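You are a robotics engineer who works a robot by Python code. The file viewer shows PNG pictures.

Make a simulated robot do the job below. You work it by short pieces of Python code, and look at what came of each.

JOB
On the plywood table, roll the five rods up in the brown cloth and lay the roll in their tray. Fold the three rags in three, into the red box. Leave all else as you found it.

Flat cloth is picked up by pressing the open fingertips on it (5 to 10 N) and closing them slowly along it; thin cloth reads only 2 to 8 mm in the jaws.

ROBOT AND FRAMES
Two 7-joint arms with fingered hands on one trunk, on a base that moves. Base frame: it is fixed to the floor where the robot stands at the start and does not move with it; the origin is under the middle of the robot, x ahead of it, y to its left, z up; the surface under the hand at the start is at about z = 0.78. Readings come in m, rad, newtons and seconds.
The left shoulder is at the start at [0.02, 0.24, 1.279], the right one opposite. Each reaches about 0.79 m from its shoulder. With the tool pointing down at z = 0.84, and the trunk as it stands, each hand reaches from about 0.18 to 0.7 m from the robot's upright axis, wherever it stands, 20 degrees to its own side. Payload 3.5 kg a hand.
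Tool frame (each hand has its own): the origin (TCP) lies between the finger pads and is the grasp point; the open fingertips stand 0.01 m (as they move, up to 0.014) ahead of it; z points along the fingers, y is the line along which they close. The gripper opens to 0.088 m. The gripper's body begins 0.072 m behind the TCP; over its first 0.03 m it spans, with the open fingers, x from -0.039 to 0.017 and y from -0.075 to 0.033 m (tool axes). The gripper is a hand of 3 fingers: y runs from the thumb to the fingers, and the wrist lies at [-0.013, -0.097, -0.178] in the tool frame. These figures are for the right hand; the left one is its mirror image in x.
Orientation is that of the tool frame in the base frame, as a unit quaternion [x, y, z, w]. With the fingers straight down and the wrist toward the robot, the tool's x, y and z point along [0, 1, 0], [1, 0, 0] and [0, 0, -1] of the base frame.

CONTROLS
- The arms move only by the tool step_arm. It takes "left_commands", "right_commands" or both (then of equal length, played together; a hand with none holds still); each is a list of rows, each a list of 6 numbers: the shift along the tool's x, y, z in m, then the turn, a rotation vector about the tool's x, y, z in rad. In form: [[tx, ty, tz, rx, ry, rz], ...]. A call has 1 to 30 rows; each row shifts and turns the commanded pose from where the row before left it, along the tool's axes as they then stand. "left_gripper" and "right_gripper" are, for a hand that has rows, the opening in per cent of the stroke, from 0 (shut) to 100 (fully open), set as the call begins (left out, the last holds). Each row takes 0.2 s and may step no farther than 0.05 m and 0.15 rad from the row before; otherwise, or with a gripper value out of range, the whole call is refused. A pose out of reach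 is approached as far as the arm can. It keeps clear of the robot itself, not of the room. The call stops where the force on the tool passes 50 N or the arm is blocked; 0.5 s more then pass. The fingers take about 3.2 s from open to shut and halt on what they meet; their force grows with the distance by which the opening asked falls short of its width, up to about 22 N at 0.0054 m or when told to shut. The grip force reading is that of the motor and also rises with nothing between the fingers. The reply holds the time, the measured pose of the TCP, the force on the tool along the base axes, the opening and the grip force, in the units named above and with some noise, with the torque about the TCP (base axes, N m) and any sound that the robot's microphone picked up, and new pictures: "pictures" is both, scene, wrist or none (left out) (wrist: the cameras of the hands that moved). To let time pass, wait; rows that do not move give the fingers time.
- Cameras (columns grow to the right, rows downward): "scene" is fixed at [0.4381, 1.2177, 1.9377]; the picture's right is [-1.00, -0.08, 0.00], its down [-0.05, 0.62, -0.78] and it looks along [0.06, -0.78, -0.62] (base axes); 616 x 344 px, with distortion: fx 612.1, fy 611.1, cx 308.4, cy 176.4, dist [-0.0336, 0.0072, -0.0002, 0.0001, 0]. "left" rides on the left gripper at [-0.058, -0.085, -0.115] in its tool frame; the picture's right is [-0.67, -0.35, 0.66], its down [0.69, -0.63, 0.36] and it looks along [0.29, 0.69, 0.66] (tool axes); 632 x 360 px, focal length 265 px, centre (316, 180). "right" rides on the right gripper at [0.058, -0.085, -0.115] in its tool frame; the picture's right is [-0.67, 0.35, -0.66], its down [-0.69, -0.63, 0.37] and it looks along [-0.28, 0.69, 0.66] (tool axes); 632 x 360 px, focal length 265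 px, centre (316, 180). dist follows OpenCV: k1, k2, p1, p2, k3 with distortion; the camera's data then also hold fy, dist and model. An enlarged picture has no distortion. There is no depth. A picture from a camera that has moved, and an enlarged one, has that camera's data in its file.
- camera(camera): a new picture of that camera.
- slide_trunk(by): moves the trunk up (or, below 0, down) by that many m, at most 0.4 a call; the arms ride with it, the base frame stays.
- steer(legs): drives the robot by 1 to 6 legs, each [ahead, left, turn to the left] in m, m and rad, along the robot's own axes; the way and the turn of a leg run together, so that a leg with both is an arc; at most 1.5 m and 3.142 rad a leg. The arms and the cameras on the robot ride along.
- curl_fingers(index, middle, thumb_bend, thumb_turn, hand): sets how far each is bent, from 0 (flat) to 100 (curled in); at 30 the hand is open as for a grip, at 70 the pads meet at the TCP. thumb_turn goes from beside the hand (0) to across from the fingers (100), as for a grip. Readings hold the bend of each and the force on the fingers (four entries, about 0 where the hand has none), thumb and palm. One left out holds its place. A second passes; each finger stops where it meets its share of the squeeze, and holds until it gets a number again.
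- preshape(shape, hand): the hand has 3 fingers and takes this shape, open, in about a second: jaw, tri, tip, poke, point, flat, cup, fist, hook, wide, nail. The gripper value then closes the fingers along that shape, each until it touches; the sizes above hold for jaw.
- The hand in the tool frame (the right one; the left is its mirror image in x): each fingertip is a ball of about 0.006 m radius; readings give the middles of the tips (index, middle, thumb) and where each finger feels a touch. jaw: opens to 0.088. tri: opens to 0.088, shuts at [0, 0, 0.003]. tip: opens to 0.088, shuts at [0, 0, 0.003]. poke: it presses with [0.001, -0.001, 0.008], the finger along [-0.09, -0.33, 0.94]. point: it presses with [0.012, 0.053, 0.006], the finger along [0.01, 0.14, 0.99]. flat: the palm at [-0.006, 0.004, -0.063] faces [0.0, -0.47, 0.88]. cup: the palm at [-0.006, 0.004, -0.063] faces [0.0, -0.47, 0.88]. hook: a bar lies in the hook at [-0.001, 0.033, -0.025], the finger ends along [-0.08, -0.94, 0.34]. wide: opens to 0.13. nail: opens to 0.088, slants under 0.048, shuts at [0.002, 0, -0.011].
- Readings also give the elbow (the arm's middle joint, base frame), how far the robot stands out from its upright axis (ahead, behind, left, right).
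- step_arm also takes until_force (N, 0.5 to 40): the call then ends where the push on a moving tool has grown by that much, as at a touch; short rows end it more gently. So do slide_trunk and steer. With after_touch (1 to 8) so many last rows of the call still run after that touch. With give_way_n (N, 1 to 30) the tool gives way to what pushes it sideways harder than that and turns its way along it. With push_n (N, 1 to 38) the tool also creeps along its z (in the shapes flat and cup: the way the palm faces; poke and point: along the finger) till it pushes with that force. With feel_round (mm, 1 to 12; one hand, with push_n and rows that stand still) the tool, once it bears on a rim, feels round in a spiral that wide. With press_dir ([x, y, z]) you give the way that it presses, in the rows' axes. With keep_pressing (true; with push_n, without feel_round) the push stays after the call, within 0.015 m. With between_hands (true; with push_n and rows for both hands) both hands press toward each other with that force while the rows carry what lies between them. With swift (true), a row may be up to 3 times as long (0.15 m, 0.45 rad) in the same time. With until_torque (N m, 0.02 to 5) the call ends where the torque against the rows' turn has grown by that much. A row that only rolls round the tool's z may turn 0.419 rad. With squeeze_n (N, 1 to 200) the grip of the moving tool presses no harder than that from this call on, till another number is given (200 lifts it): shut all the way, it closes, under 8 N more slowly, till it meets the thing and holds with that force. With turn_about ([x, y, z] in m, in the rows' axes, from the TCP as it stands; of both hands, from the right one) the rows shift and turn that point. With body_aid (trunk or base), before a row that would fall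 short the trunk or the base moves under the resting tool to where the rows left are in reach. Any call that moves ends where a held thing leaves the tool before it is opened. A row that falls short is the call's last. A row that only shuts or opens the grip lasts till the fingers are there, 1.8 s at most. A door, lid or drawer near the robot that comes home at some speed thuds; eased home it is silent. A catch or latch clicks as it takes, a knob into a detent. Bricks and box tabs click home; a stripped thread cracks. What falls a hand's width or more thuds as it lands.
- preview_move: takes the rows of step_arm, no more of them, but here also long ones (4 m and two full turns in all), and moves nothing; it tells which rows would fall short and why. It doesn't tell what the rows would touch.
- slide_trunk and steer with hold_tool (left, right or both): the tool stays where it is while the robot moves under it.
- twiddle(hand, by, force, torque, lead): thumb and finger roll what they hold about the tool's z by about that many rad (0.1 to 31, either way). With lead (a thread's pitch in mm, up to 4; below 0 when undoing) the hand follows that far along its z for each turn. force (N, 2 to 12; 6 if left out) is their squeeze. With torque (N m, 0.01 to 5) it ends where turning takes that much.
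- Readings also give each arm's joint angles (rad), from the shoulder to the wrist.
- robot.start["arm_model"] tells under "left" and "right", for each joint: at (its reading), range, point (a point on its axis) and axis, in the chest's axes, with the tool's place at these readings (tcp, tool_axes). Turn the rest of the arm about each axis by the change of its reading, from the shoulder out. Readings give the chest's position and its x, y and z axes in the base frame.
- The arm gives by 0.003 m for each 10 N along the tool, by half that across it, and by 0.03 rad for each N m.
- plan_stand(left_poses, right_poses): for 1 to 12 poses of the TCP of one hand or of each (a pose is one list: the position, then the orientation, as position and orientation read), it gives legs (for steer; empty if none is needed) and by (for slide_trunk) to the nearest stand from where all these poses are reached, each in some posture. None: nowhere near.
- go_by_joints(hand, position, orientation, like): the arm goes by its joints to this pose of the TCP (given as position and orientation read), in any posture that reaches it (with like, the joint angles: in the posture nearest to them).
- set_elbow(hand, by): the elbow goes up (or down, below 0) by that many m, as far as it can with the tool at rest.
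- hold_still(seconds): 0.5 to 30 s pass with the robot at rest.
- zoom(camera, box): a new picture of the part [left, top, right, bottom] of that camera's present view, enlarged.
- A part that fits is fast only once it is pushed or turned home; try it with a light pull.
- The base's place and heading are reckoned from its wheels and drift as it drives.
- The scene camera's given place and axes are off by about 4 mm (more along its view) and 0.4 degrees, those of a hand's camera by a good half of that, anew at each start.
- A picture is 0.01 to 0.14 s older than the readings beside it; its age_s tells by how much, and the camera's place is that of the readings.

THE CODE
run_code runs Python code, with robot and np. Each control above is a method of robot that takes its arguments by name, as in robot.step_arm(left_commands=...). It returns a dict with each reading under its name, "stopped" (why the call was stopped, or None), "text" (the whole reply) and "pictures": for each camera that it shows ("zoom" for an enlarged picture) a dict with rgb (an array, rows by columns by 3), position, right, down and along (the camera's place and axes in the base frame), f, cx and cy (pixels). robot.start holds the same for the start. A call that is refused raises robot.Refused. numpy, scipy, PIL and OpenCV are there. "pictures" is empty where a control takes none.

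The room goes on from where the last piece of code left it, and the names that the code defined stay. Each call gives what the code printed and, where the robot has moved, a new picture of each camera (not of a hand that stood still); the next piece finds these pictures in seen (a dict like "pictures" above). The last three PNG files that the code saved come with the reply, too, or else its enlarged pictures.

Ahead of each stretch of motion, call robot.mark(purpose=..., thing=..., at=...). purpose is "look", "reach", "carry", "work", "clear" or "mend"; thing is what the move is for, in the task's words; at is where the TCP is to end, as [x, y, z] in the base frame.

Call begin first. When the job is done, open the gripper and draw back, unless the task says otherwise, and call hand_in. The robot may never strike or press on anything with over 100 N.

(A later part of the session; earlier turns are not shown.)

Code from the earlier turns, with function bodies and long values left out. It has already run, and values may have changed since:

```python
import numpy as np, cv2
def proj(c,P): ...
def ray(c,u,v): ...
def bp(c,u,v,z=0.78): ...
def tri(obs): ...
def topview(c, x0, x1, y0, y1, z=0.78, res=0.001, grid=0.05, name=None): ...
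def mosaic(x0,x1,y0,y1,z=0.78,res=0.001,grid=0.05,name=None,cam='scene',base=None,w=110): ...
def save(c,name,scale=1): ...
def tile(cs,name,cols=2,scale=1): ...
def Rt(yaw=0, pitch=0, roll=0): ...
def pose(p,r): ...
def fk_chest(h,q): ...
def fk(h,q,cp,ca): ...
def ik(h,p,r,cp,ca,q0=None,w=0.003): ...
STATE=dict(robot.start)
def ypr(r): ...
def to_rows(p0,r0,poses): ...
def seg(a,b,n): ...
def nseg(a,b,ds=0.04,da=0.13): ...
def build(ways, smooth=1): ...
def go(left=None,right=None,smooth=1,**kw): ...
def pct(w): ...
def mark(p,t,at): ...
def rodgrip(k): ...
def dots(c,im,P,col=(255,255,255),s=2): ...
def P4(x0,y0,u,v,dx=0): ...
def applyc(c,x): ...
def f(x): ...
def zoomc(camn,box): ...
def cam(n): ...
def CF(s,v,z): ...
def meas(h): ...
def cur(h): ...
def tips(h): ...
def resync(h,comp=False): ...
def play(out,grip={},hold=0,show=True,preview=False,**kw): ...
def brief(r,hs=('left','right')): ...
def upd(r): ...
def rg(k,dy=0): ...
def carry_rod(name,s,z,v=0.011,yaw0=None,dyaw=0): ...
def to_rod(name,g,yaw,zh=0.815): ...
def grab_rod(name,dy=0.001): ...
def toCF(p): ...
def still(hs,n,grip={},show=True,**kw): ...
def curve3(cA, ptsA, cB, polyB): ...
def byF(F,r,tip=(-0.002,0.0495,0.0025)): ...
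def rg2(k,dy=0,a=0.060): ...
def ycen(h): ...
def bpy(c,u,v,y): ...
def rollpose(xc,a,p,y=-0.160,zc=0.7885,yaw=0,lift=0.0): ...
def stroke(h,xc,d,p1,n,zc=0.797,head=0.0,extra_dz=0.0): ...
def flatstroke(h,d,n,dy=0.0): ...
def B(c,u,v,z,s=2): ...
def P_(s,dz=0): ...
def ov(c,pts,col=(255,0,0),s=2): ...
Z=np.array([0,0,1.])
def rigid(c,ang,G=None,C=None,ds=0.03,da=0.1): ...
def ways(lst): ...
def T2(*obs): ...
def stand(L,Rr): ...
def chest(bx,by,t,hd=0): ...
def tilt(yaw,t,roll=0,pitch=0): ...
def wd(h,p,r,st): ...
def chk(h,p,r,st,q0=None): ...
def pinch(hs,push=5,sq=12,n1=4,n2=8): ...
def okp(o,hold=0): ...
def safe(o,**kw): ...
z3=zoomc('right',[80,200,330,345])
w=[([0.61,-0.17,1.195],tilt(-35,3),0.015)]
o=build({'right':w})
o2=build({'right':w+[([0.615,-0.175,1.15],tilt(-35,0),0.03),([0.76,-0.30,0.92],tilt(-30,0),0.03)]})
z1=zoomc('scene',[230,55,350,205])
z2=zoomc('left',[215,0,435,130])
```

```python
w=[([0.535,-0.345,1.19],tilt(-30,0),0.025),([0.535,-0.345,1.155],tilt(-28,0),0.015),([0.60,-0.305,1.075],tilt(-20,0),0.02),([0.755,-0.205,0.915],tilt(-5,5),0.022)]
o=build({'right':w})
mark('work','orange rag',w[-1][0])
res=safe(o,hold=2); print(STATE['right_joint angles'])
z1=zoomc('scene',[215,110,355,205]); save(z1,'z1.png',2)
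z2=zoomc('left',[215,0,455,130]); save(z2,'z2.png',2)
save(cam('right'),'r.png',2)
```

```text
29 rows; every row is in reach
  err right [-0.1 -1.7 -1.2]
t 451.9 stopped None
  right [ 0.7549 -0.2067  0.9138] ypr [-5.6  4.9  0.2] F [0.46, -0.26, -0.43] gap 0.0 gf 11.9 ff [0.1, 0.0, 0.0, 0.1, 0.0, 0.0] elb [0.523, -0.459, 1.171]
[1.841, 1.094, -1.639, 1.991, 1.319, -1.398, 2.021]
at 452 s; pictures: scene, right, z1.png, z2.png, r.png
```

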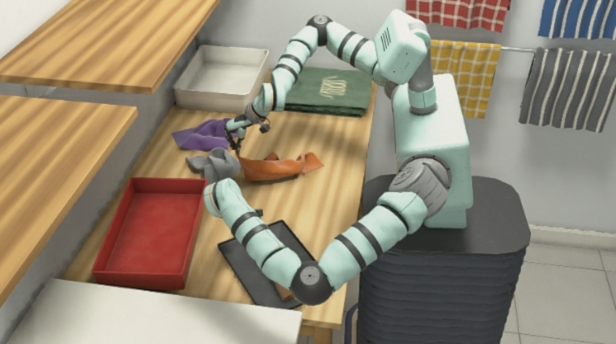

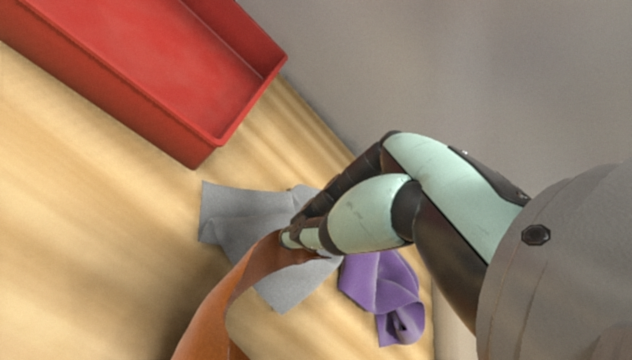

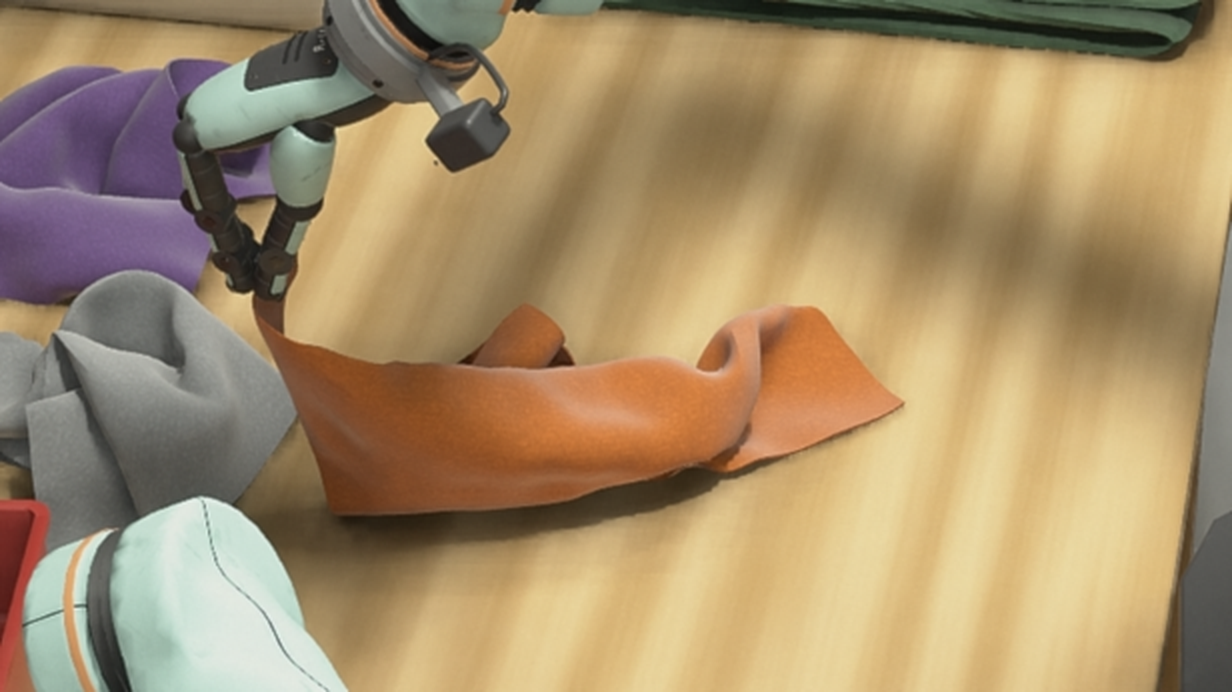

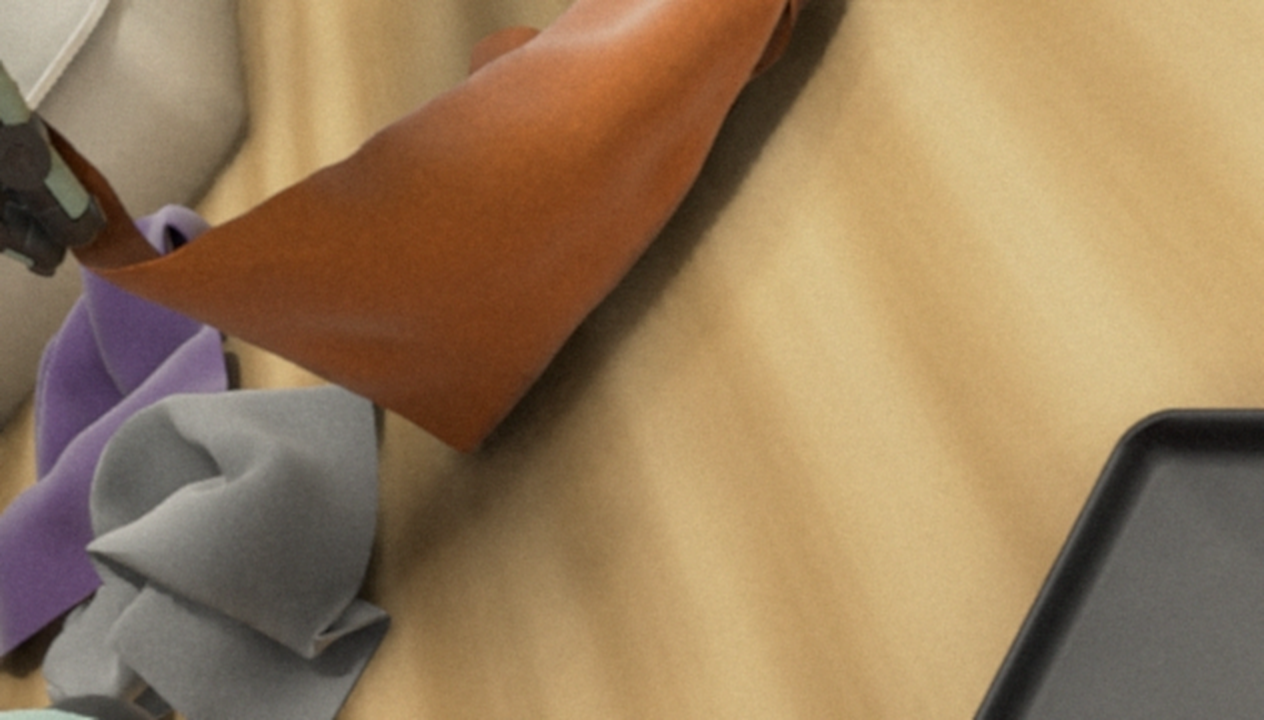

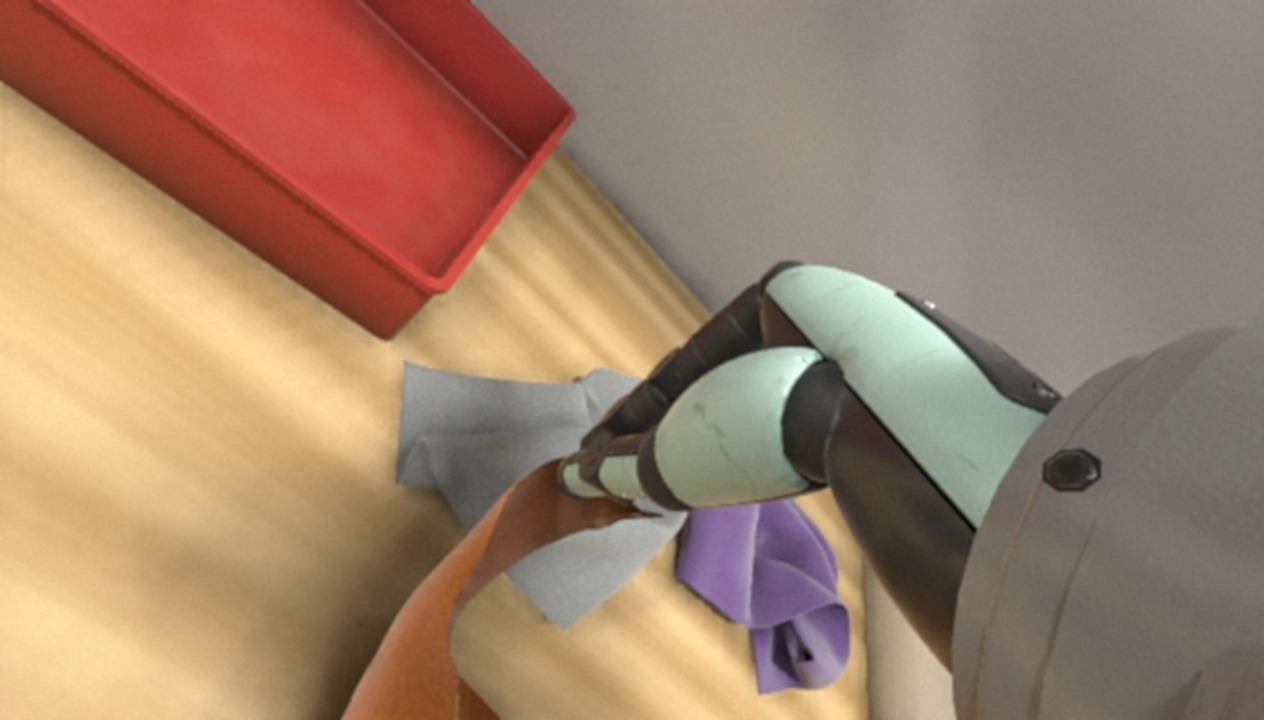

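```python
print('vertex',T2((z1,333,515),(z2,470,452))); print('O3',B(z1,903,403,0.781))
za=zoomc('scene',[232,142,282,188]); zb=zoomc('scene',[262,142,328,182]); save(za,'za.png',2); save(zb,'zb.png',2)
zc=zoomc('right',[150,200,350,360]); save(zc,'zc.png',2)
```

```text
vertex (array([ 0.7349, -0.2231,  0.7779]), array([0.0018, 0.0018]))
O3 [ 0.5001 -0.3183  0.781 ]
at 452 s; pictures: za.png, zb.png, zc.png
```

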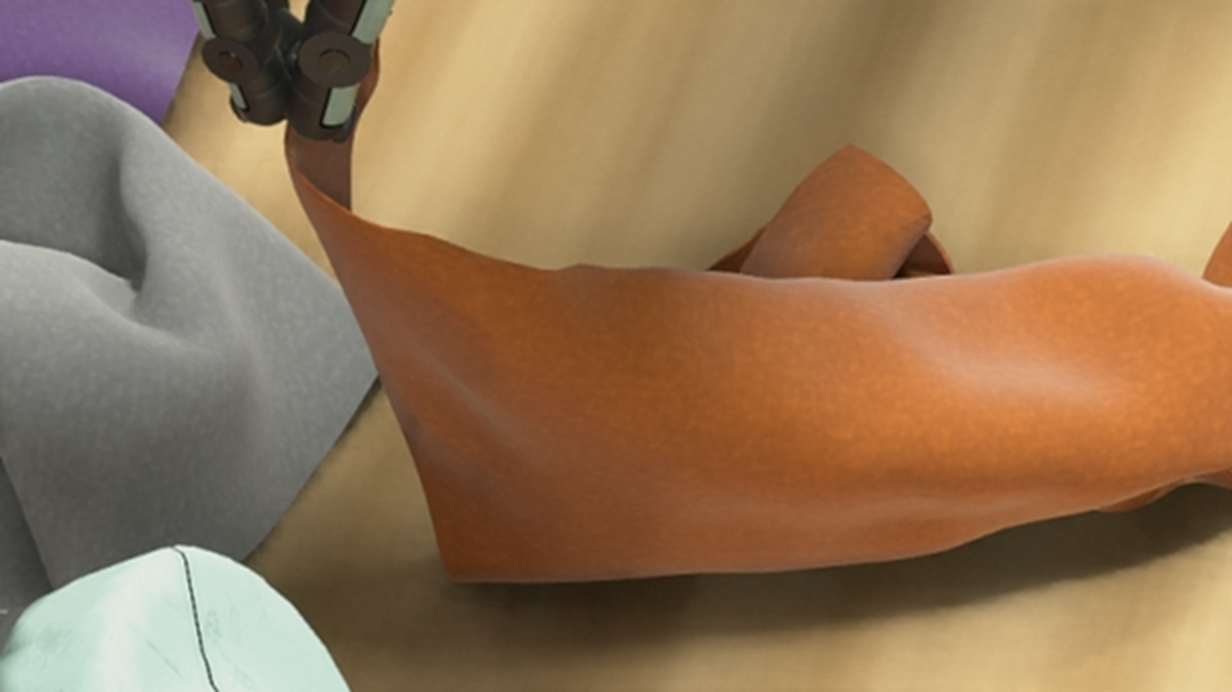

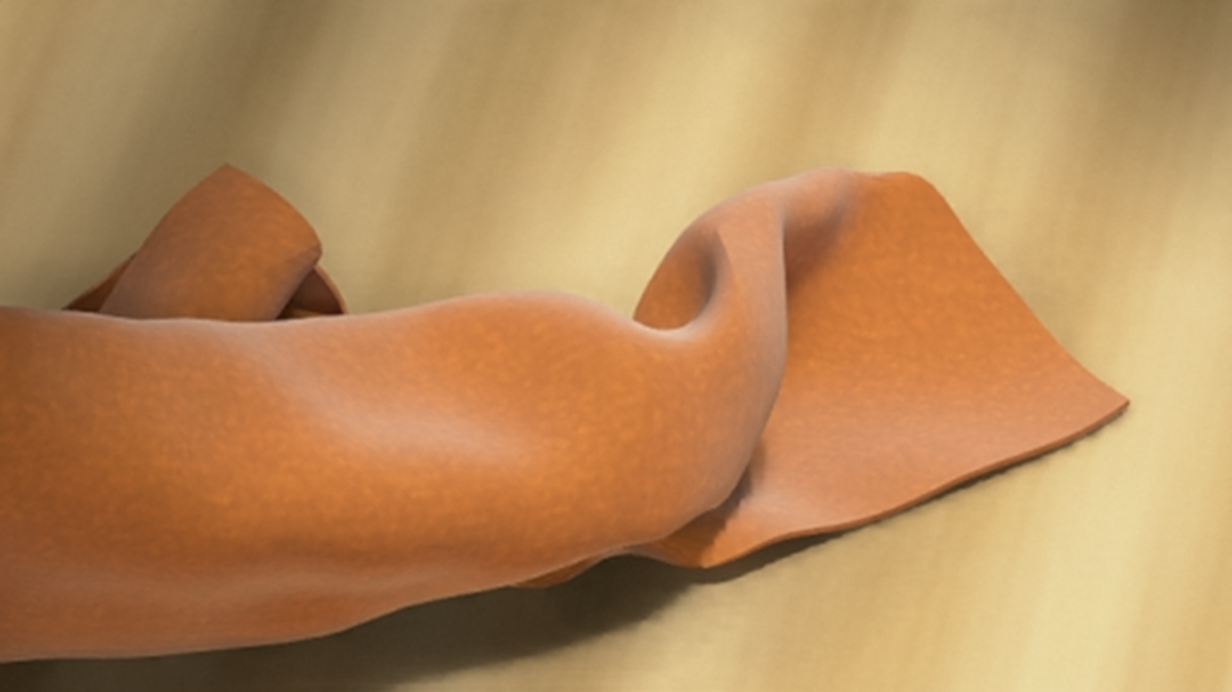

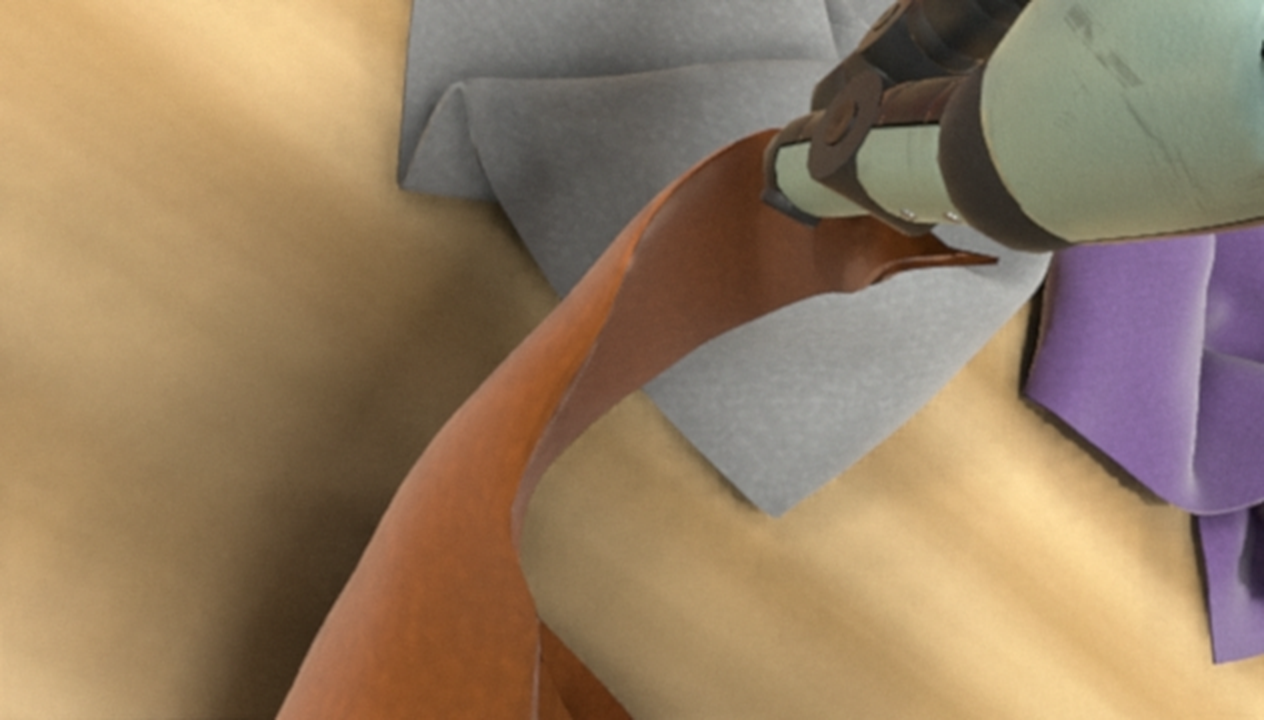

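```python
X0=B(za,850,145,0.80); print(X0)
w=[([0.765,-0.16,0.86],tilt(5,5),0.03),([0.768,-0.115,0.805],tilt(10,0),0.025)]
mark('clear','orange rag',w[-1][0])
res=safe(build({'right':w}))
if not res['stopped']:
    res=still('right',4,grip={'right':pct(0.028)})
if not res['stopped']:
    w=[([0.765,-0.12,0.845],tilt(12,0),0.02),([0.72,-0.22,0.885],tilt(25,0),0.04),([0.675,-0.335,0.875],tilt(40,0),0.04)]
    mark('reach','side corner of the orange rag',w[-1][0])
    res=safe(build({'right':w}))
mosaic(0.45,0.82,-0.45,-0.05,z=0.785,res=0.0005,grid=0.05,name='m.png')
save(cam('right'),'r.png',2)
z2=zoomc('left',[215,0,455,130]); save(z2,'z2.png',2)
```

```text
[ 0.6675 -0.3509  0.8   ]
6 rows; every row is in reach
  err right [-1.4  0.6  0. ]
t 453.7 stopped None
  right [ 0.7666 -0.1144  0.805 ] ypr [10.3  0.2 -0. ] F [1.3, -0.9, 0.5] gap 0.0 gf 12.4 ff [0.0, 0.0, 0.1, 0.0, 0.0, 0.0] elb [0.566, -0.388, 1.099]
t 455.4 stopped None
  right [ 0.767  -0.1141  0.8052] ypr [10.3  0.2 -0. ] F [1.2, -0.46, 0.41] gap 0.0268 gf 0.1 ff [0.0, 0.0, 0.0, 0.0, 0.0, 0.0] elb [0.566, -0.388, 1.099]
10 rows; every row is in reach
  err right [ 0.6  0.1 -0.3]
t 458.0 stopped None
  right [ 0.6756 -0.3349  0.8747] ypr [40.2  0.1  0.4] F [-0.2, 0.1, -0.2] gap 0.0268 gf 0.0 ff [0.0, 0.0, 0.0, 0.1, 0.1, 0.0] elb [0.393, -0.566, 1.166]
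at 458 s; pictures: scene, right, m.png, r.png, z2.png
```

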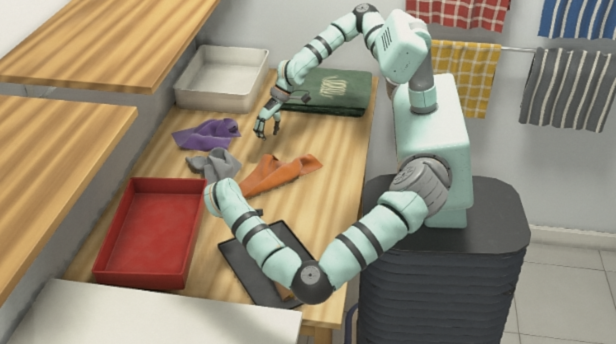

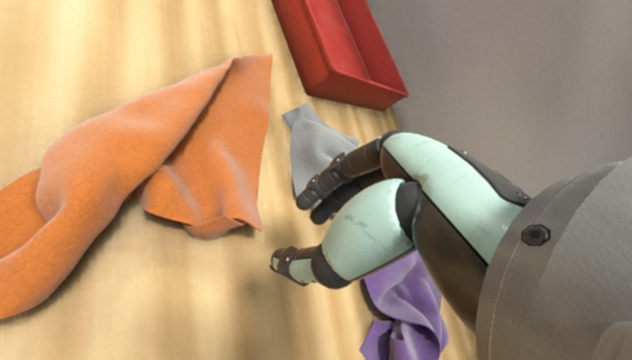

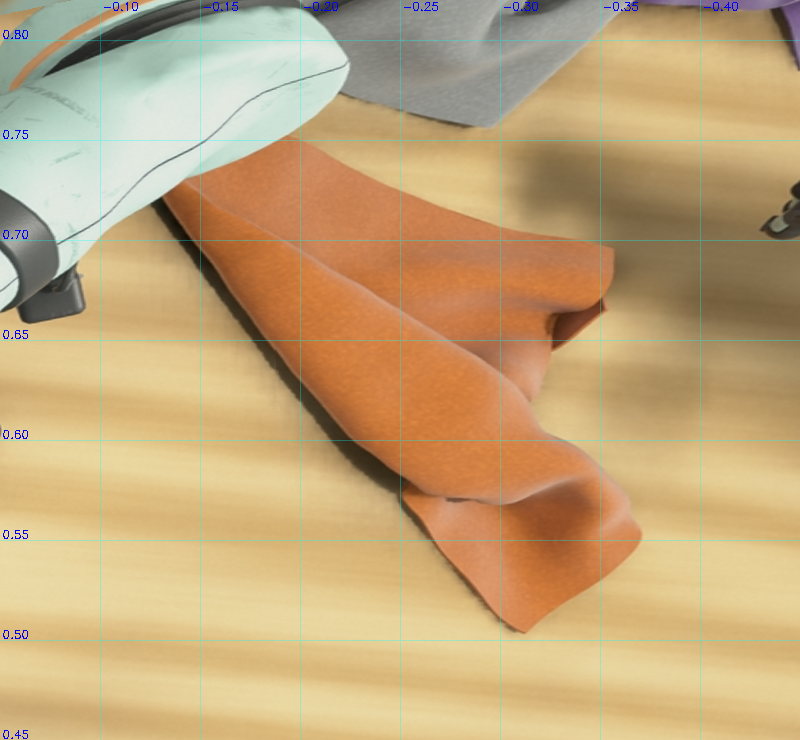

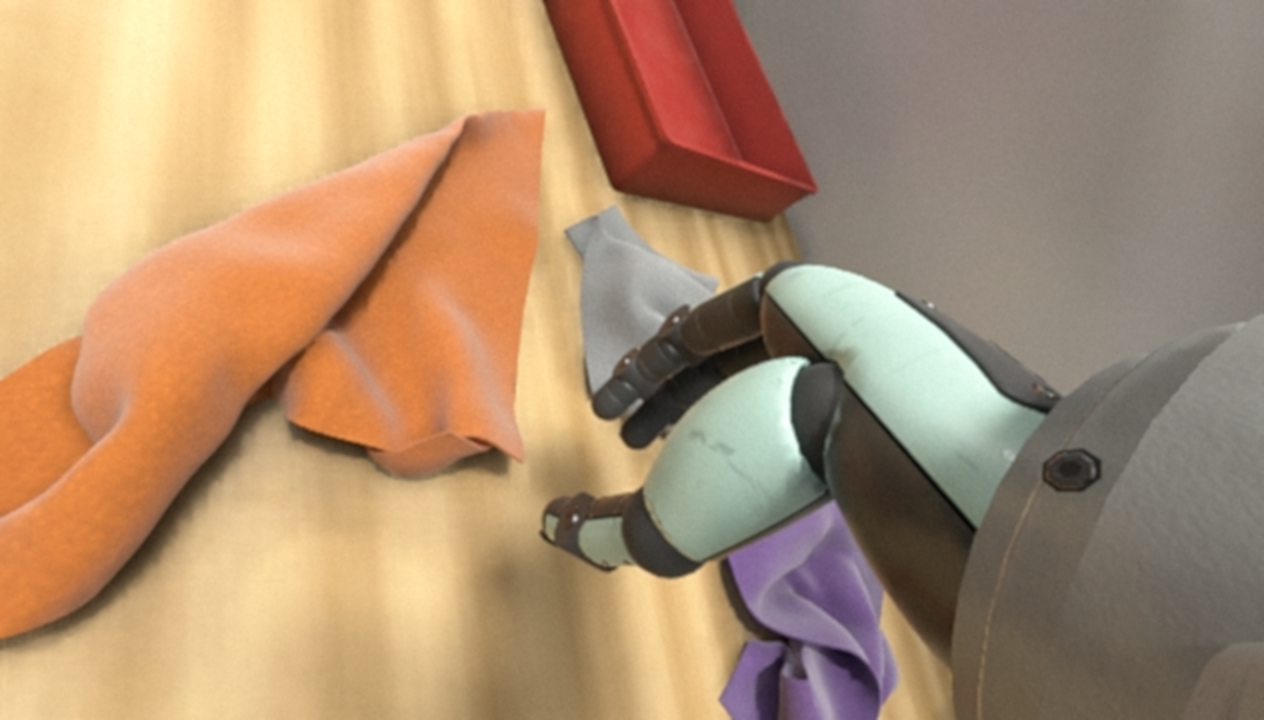

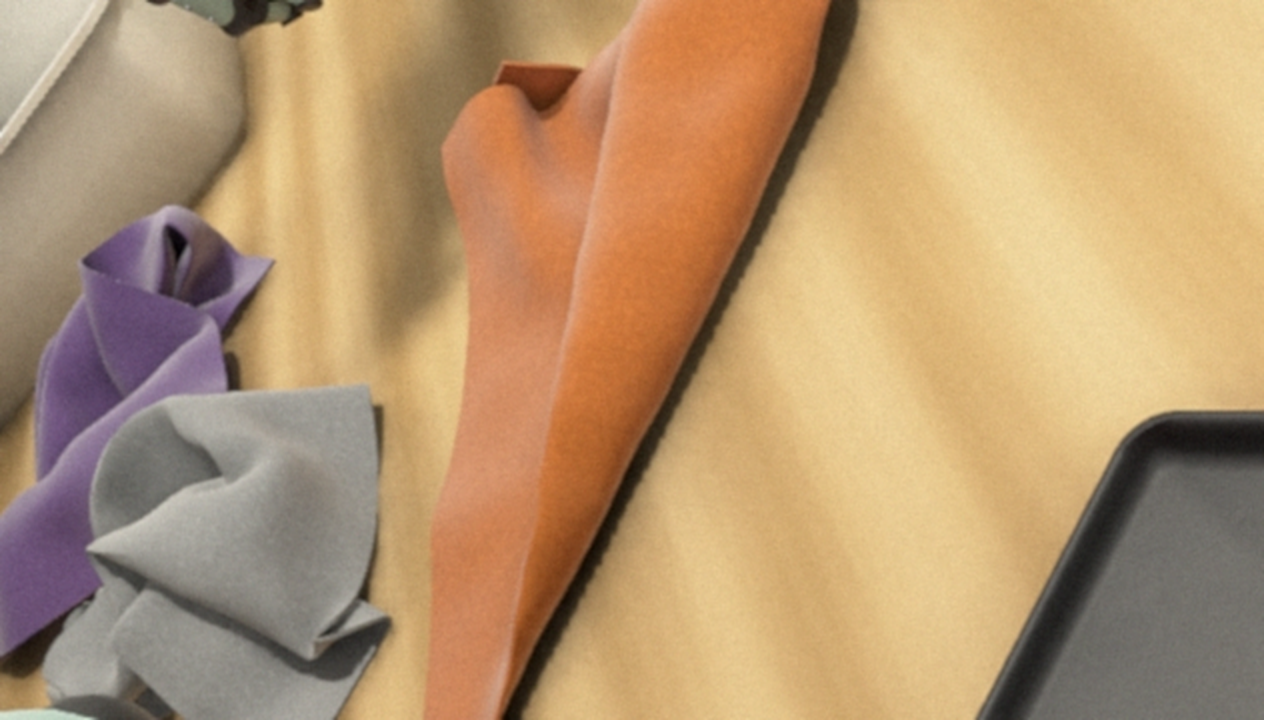

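```python
za=zoomc('right',[165,175,295,255]); save(za,'za.png',2)
zb=zoomc('right',[190,35,300,125]); save(zb,'zb.png',2)
zc=zoomc('scene',[252,146,292,172]); save(zc,'zc.png',2)
```

```text
at 458 s; pictures: za.png, zb.png, zc.png
```

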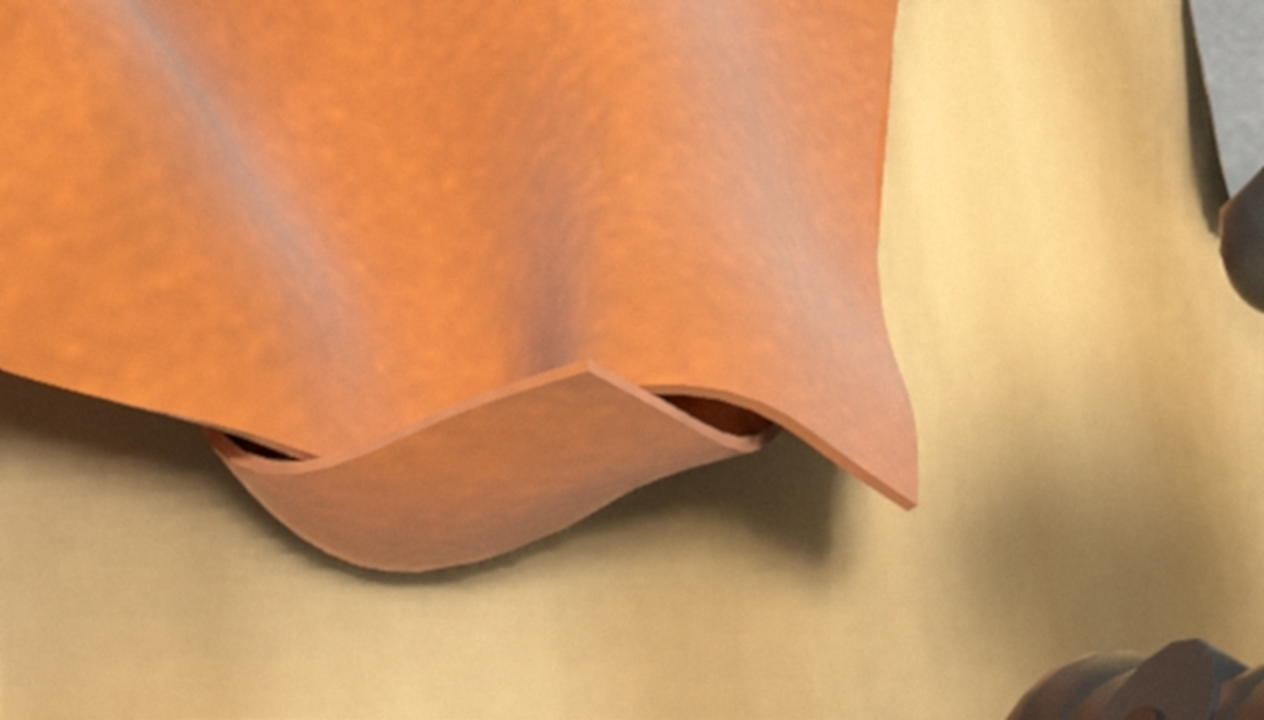

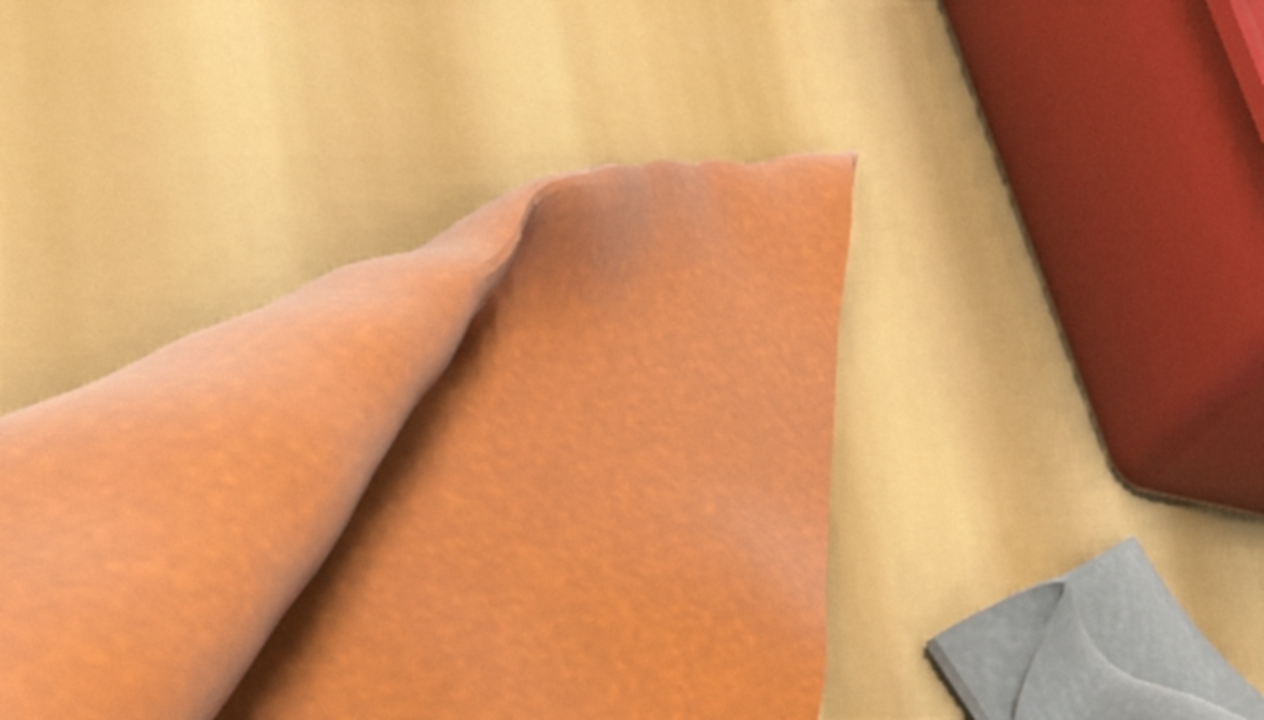

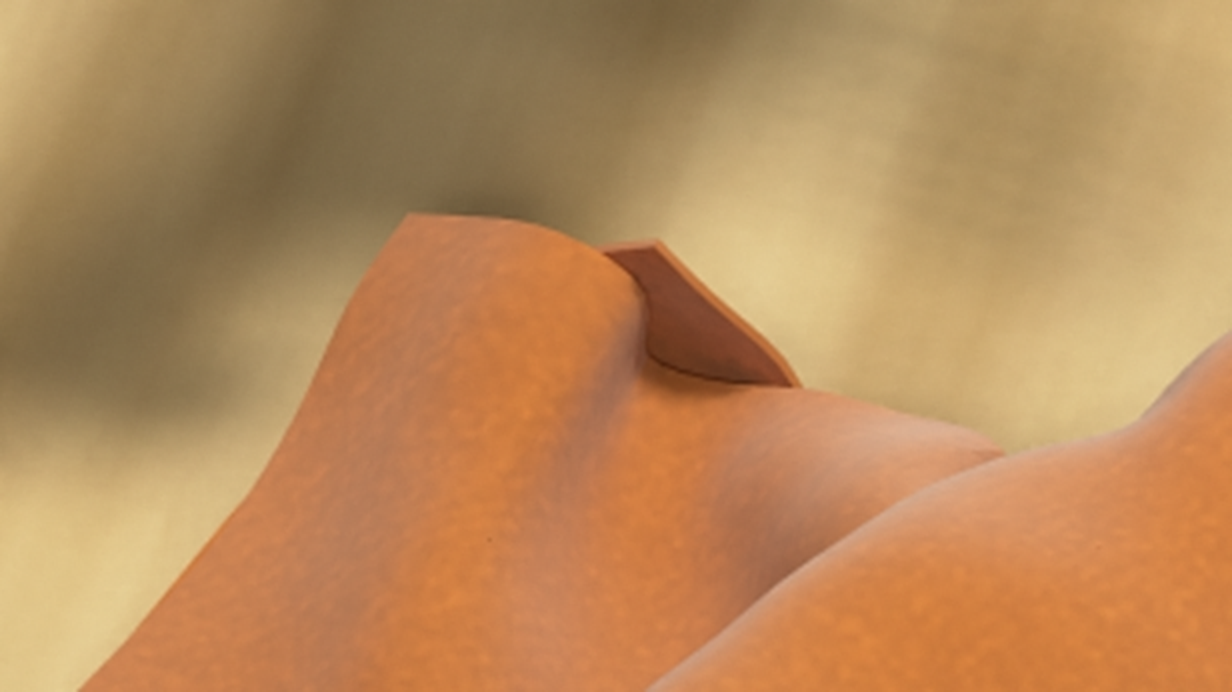

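```python
print('X',T2((za,913,505),(zc,409,215))); print('Y',T2((za,590,363),(zc,657,243)))
print('arch top',T2((za,680,386),(zc,585,243)),T2((za,740,398),(zc,530,222)))
print('edge bend',T2((za,880,280),(zc,352,300)), B(za,897,0,0.783), B(zc,250,497,0.783),B(zc,75,690,0.781))
print('valley',T2((za,545,372),(zc,652,355)),B(zc,652,355,0.79), B(zc,560,460,0.788), B(za,550,200,0.788))
print('Y under',B(za,775,430,0.787),B(za,400,572,0.783))
print('O1',B(zb,856,154,0.782),B(zb,822,715,0.782),B(zb,600,168,0.783),B(zb,535,200,0.785))
topview(cam('right'),0.60,0.80,-0.39,-0.08,0.785,0.0003,0.02,'t.png')
```

```text
X (array([ 0.6903, -0.3229,  0.8093]), array([0.0004, 0.0004]))
Y (array([ 0.6592, -0.3082,  0.818 ]), array([0.0008, 0.0008]))
arch top (array([ 0.6678, -0.3106,  0.8156]), array([0.0005, 0.0005])) (array([ 0.6736, -0.3126,  0.8162]), array([0.0006, 0.0006]))
edge bend (array([ 0.6933, -0.3029,  0.8105]), array([0.0008, 0.0008])) [ 0.7213 -0.2649  0.783 ] [ 0.7069 -0.3007  0.783 ] [ 0.7223 -0.2646  0.781 ]
valley (array([ 0.6609, -0.3053,  0.8045]), array([0.0019, 0.0019])) [ 0.6618 -0.3234  0.79  ] [ 0.6704 -0.3045  0.788 ] [ 0.6748 -0.2858  0.788 ]
Y under [ 0.6924 -0.3102  0.787 ] [ 0.6571 -0.3161  0.783 ]
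O1 [ 0.792  -0.0919  0.782 ] [ 0.7515 -0.2036  0.782 ] [ 0.7384 -0.1151  0.783 ] [ 0.7243 -0.1273  0.785 ]
at 458 s; pictures: t.png
```

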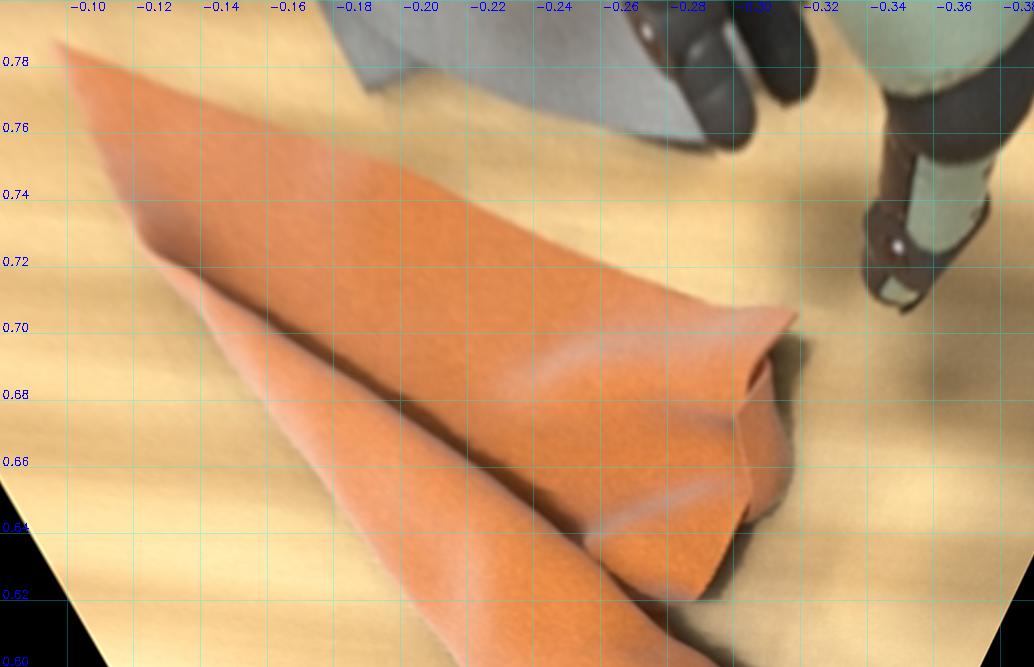

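```python
cl=cam('left'); print(proj(cl,np.array([[0.79,-0.093,0.783],[0.73,-0.12,0.783]])))
zl=zoomc('left',[245,95,365,185]); save(zl,'zl.png',2); save(cl,'l.png',2)
```

```text
[[292.8922 160.9157]
 [320.4032 119.5754]]
at 458 s; pictures: zl.png, l.png
```

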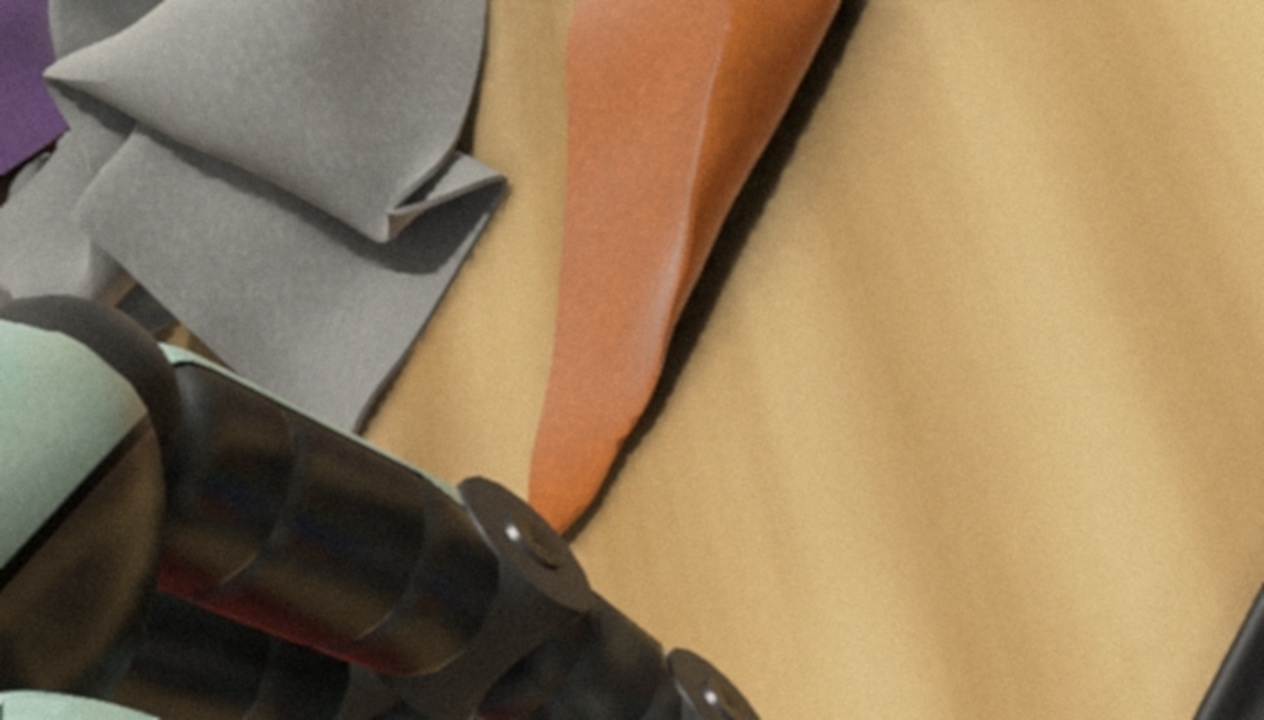

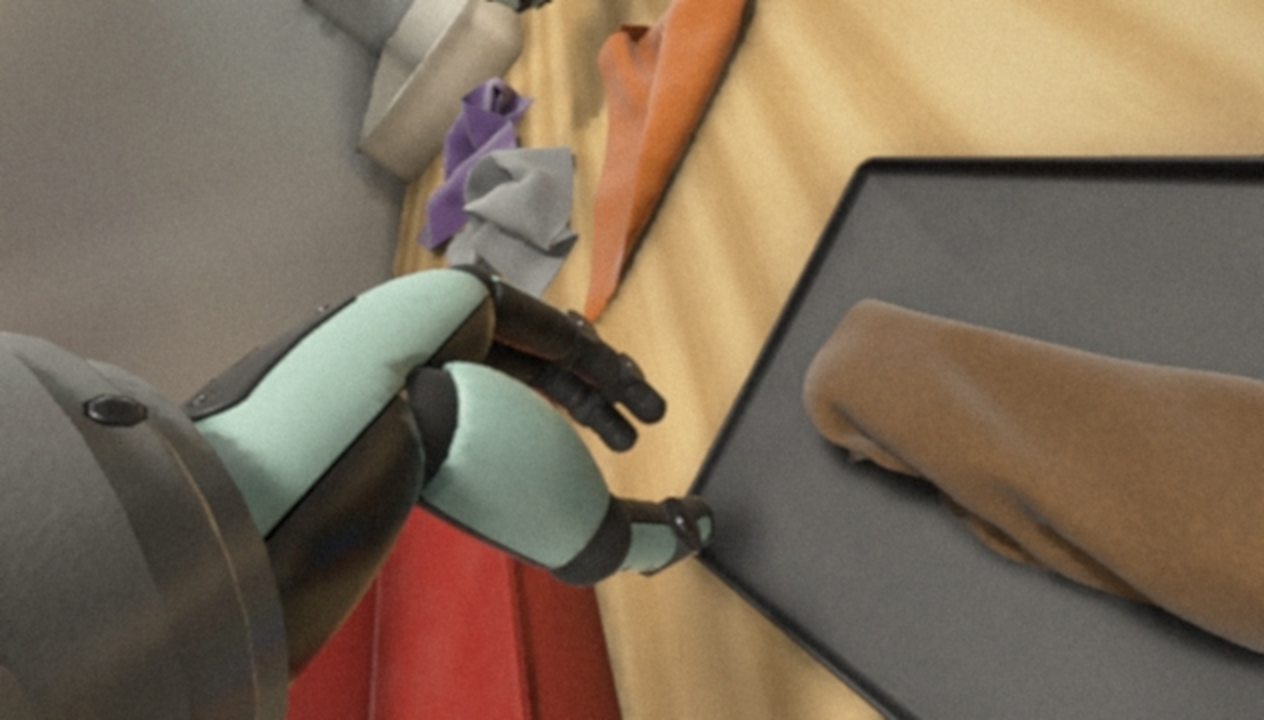

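```python
def curv(c1,pts1,c2,pts2,n=200):
    pts2=np.array(pts2,float); t=np.linspace(0,len(pts2)-1,n); D=np.c_[np.interp(t,range(len(pts2)),pts2[:,0]),np.interp(t,range(len(pts2)),pts2[:,1])]
    out=[]
    for u,v in pts1:
        best=min((T2((c1,u,v),(c2,a,b)) for a,b in D),key=lambda r:r[1][0]); out.append(best[0]); print(best)
    return np.array(out)
E=curv(za,[(915,500),(914,430),(900,370),(880,290),(880,200),(890,100),(897,0)],zc,[(409,215),(380,255),(352,300),(325,365),(290,435),(250,497),(180,575),(75,690)])
```

```text
(array([ 0.6903, -0.3225,  0.8097]), array([0.0004, 0.0004]))
(array([ 0.6894, -0.3171,  0.8136]), array([0.0004, 0.0004]))
(array([ 0.6938, -0.3106,  0.8078]), array([0., 0.]))
(array([ 0.6969, -0.3019,  0.8032]), array([0., 0.]))
(array([ 0.6956, -0.2949,  0.8088]), array([0., 0.]))
(array([ 0.6926, -0.2886,  0.8185]), array([0., 0.]))
(array([ 0.6898, -0.2825,  0.8272]), array([0., 0.]))
at 458 s; pictures: none, as the robot has not moved
```

```python
PL=np.array([0.7607,-0.1133,0.7915]); RL=Rt(-44,-1,0)
PR=np.array([0.696,-0.2945,0.7915]); RR=Rt(66,-0.5,0)
mark('reach','two corners of the orange rag',PR)
res=safe(build({'left':[([0.75,-0.06,0.865],Rt(-55,0,0),0.04),(PL+Z*0.04,RL,0.025)],'right':[(PR+[-0.005,-0.015,0.065],Rt(55,0,0),0.04),(PR+Z*0.04,RR,0.025)]}),grip={'left':pct(0.024),'right':pct(0.026)})
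cl,cr=cam('left'),cam('right')
a=topview(cl,0.70,0.82,-0.18,-0.06,0.783,0.0002,0.02); b=topview(cr,0.63,0.75,-0.36,-0.24,0.805,0.0002,0.02)
for im,h,x1,y1 in((a,'left',0.82,-0.06),(b,'right',0.75,-0.24)):
    for t in tips(h): cv2.circle(im,(int((y1-t[1])/0.0002),int((x1-t[0])/0.0002)),30,(0,0,255),1)
tile([a,b],'t.png',2)
tile([zoomc('left',[230,130,450,330]),zoomc('right',[150,150,370,330])],'lr.png',1,1.6)
zc=zoomc('scene',[225,135,305,215]); save(zc,'zc.png',2)
```

```text
7 rows; every row is in reach
  err left [ 0.  -0.9 -0.3]
  err right [ 0.9 -0.5 -0.3]
t 460.7 stopped None
  left [ 0.7607 -0.1142  0.8312] ypr [-44.2  -0.5   0.2] F [-0.8, 0.6, 1.0] gap 0.0237 gf 0.0 ff [0.1, 0.1, 0.0, 0.0, 0.0, 0.0] elb [0.55, 0.206, 0.975]
  right [ 0.6969 -0.295   0.8312] ypr [66.3 -0.5  0.4] F [1.2, 0.0, 0.8] gap 0.0256 gf 0.0 ff [0.0, 0.1, 0.1, 0.1, 0.0, 0.1] elb [0.452, -0.54, 1.126]
at 461 s; pictures: scene, right, left, t.png, lr.png, zc.png
```

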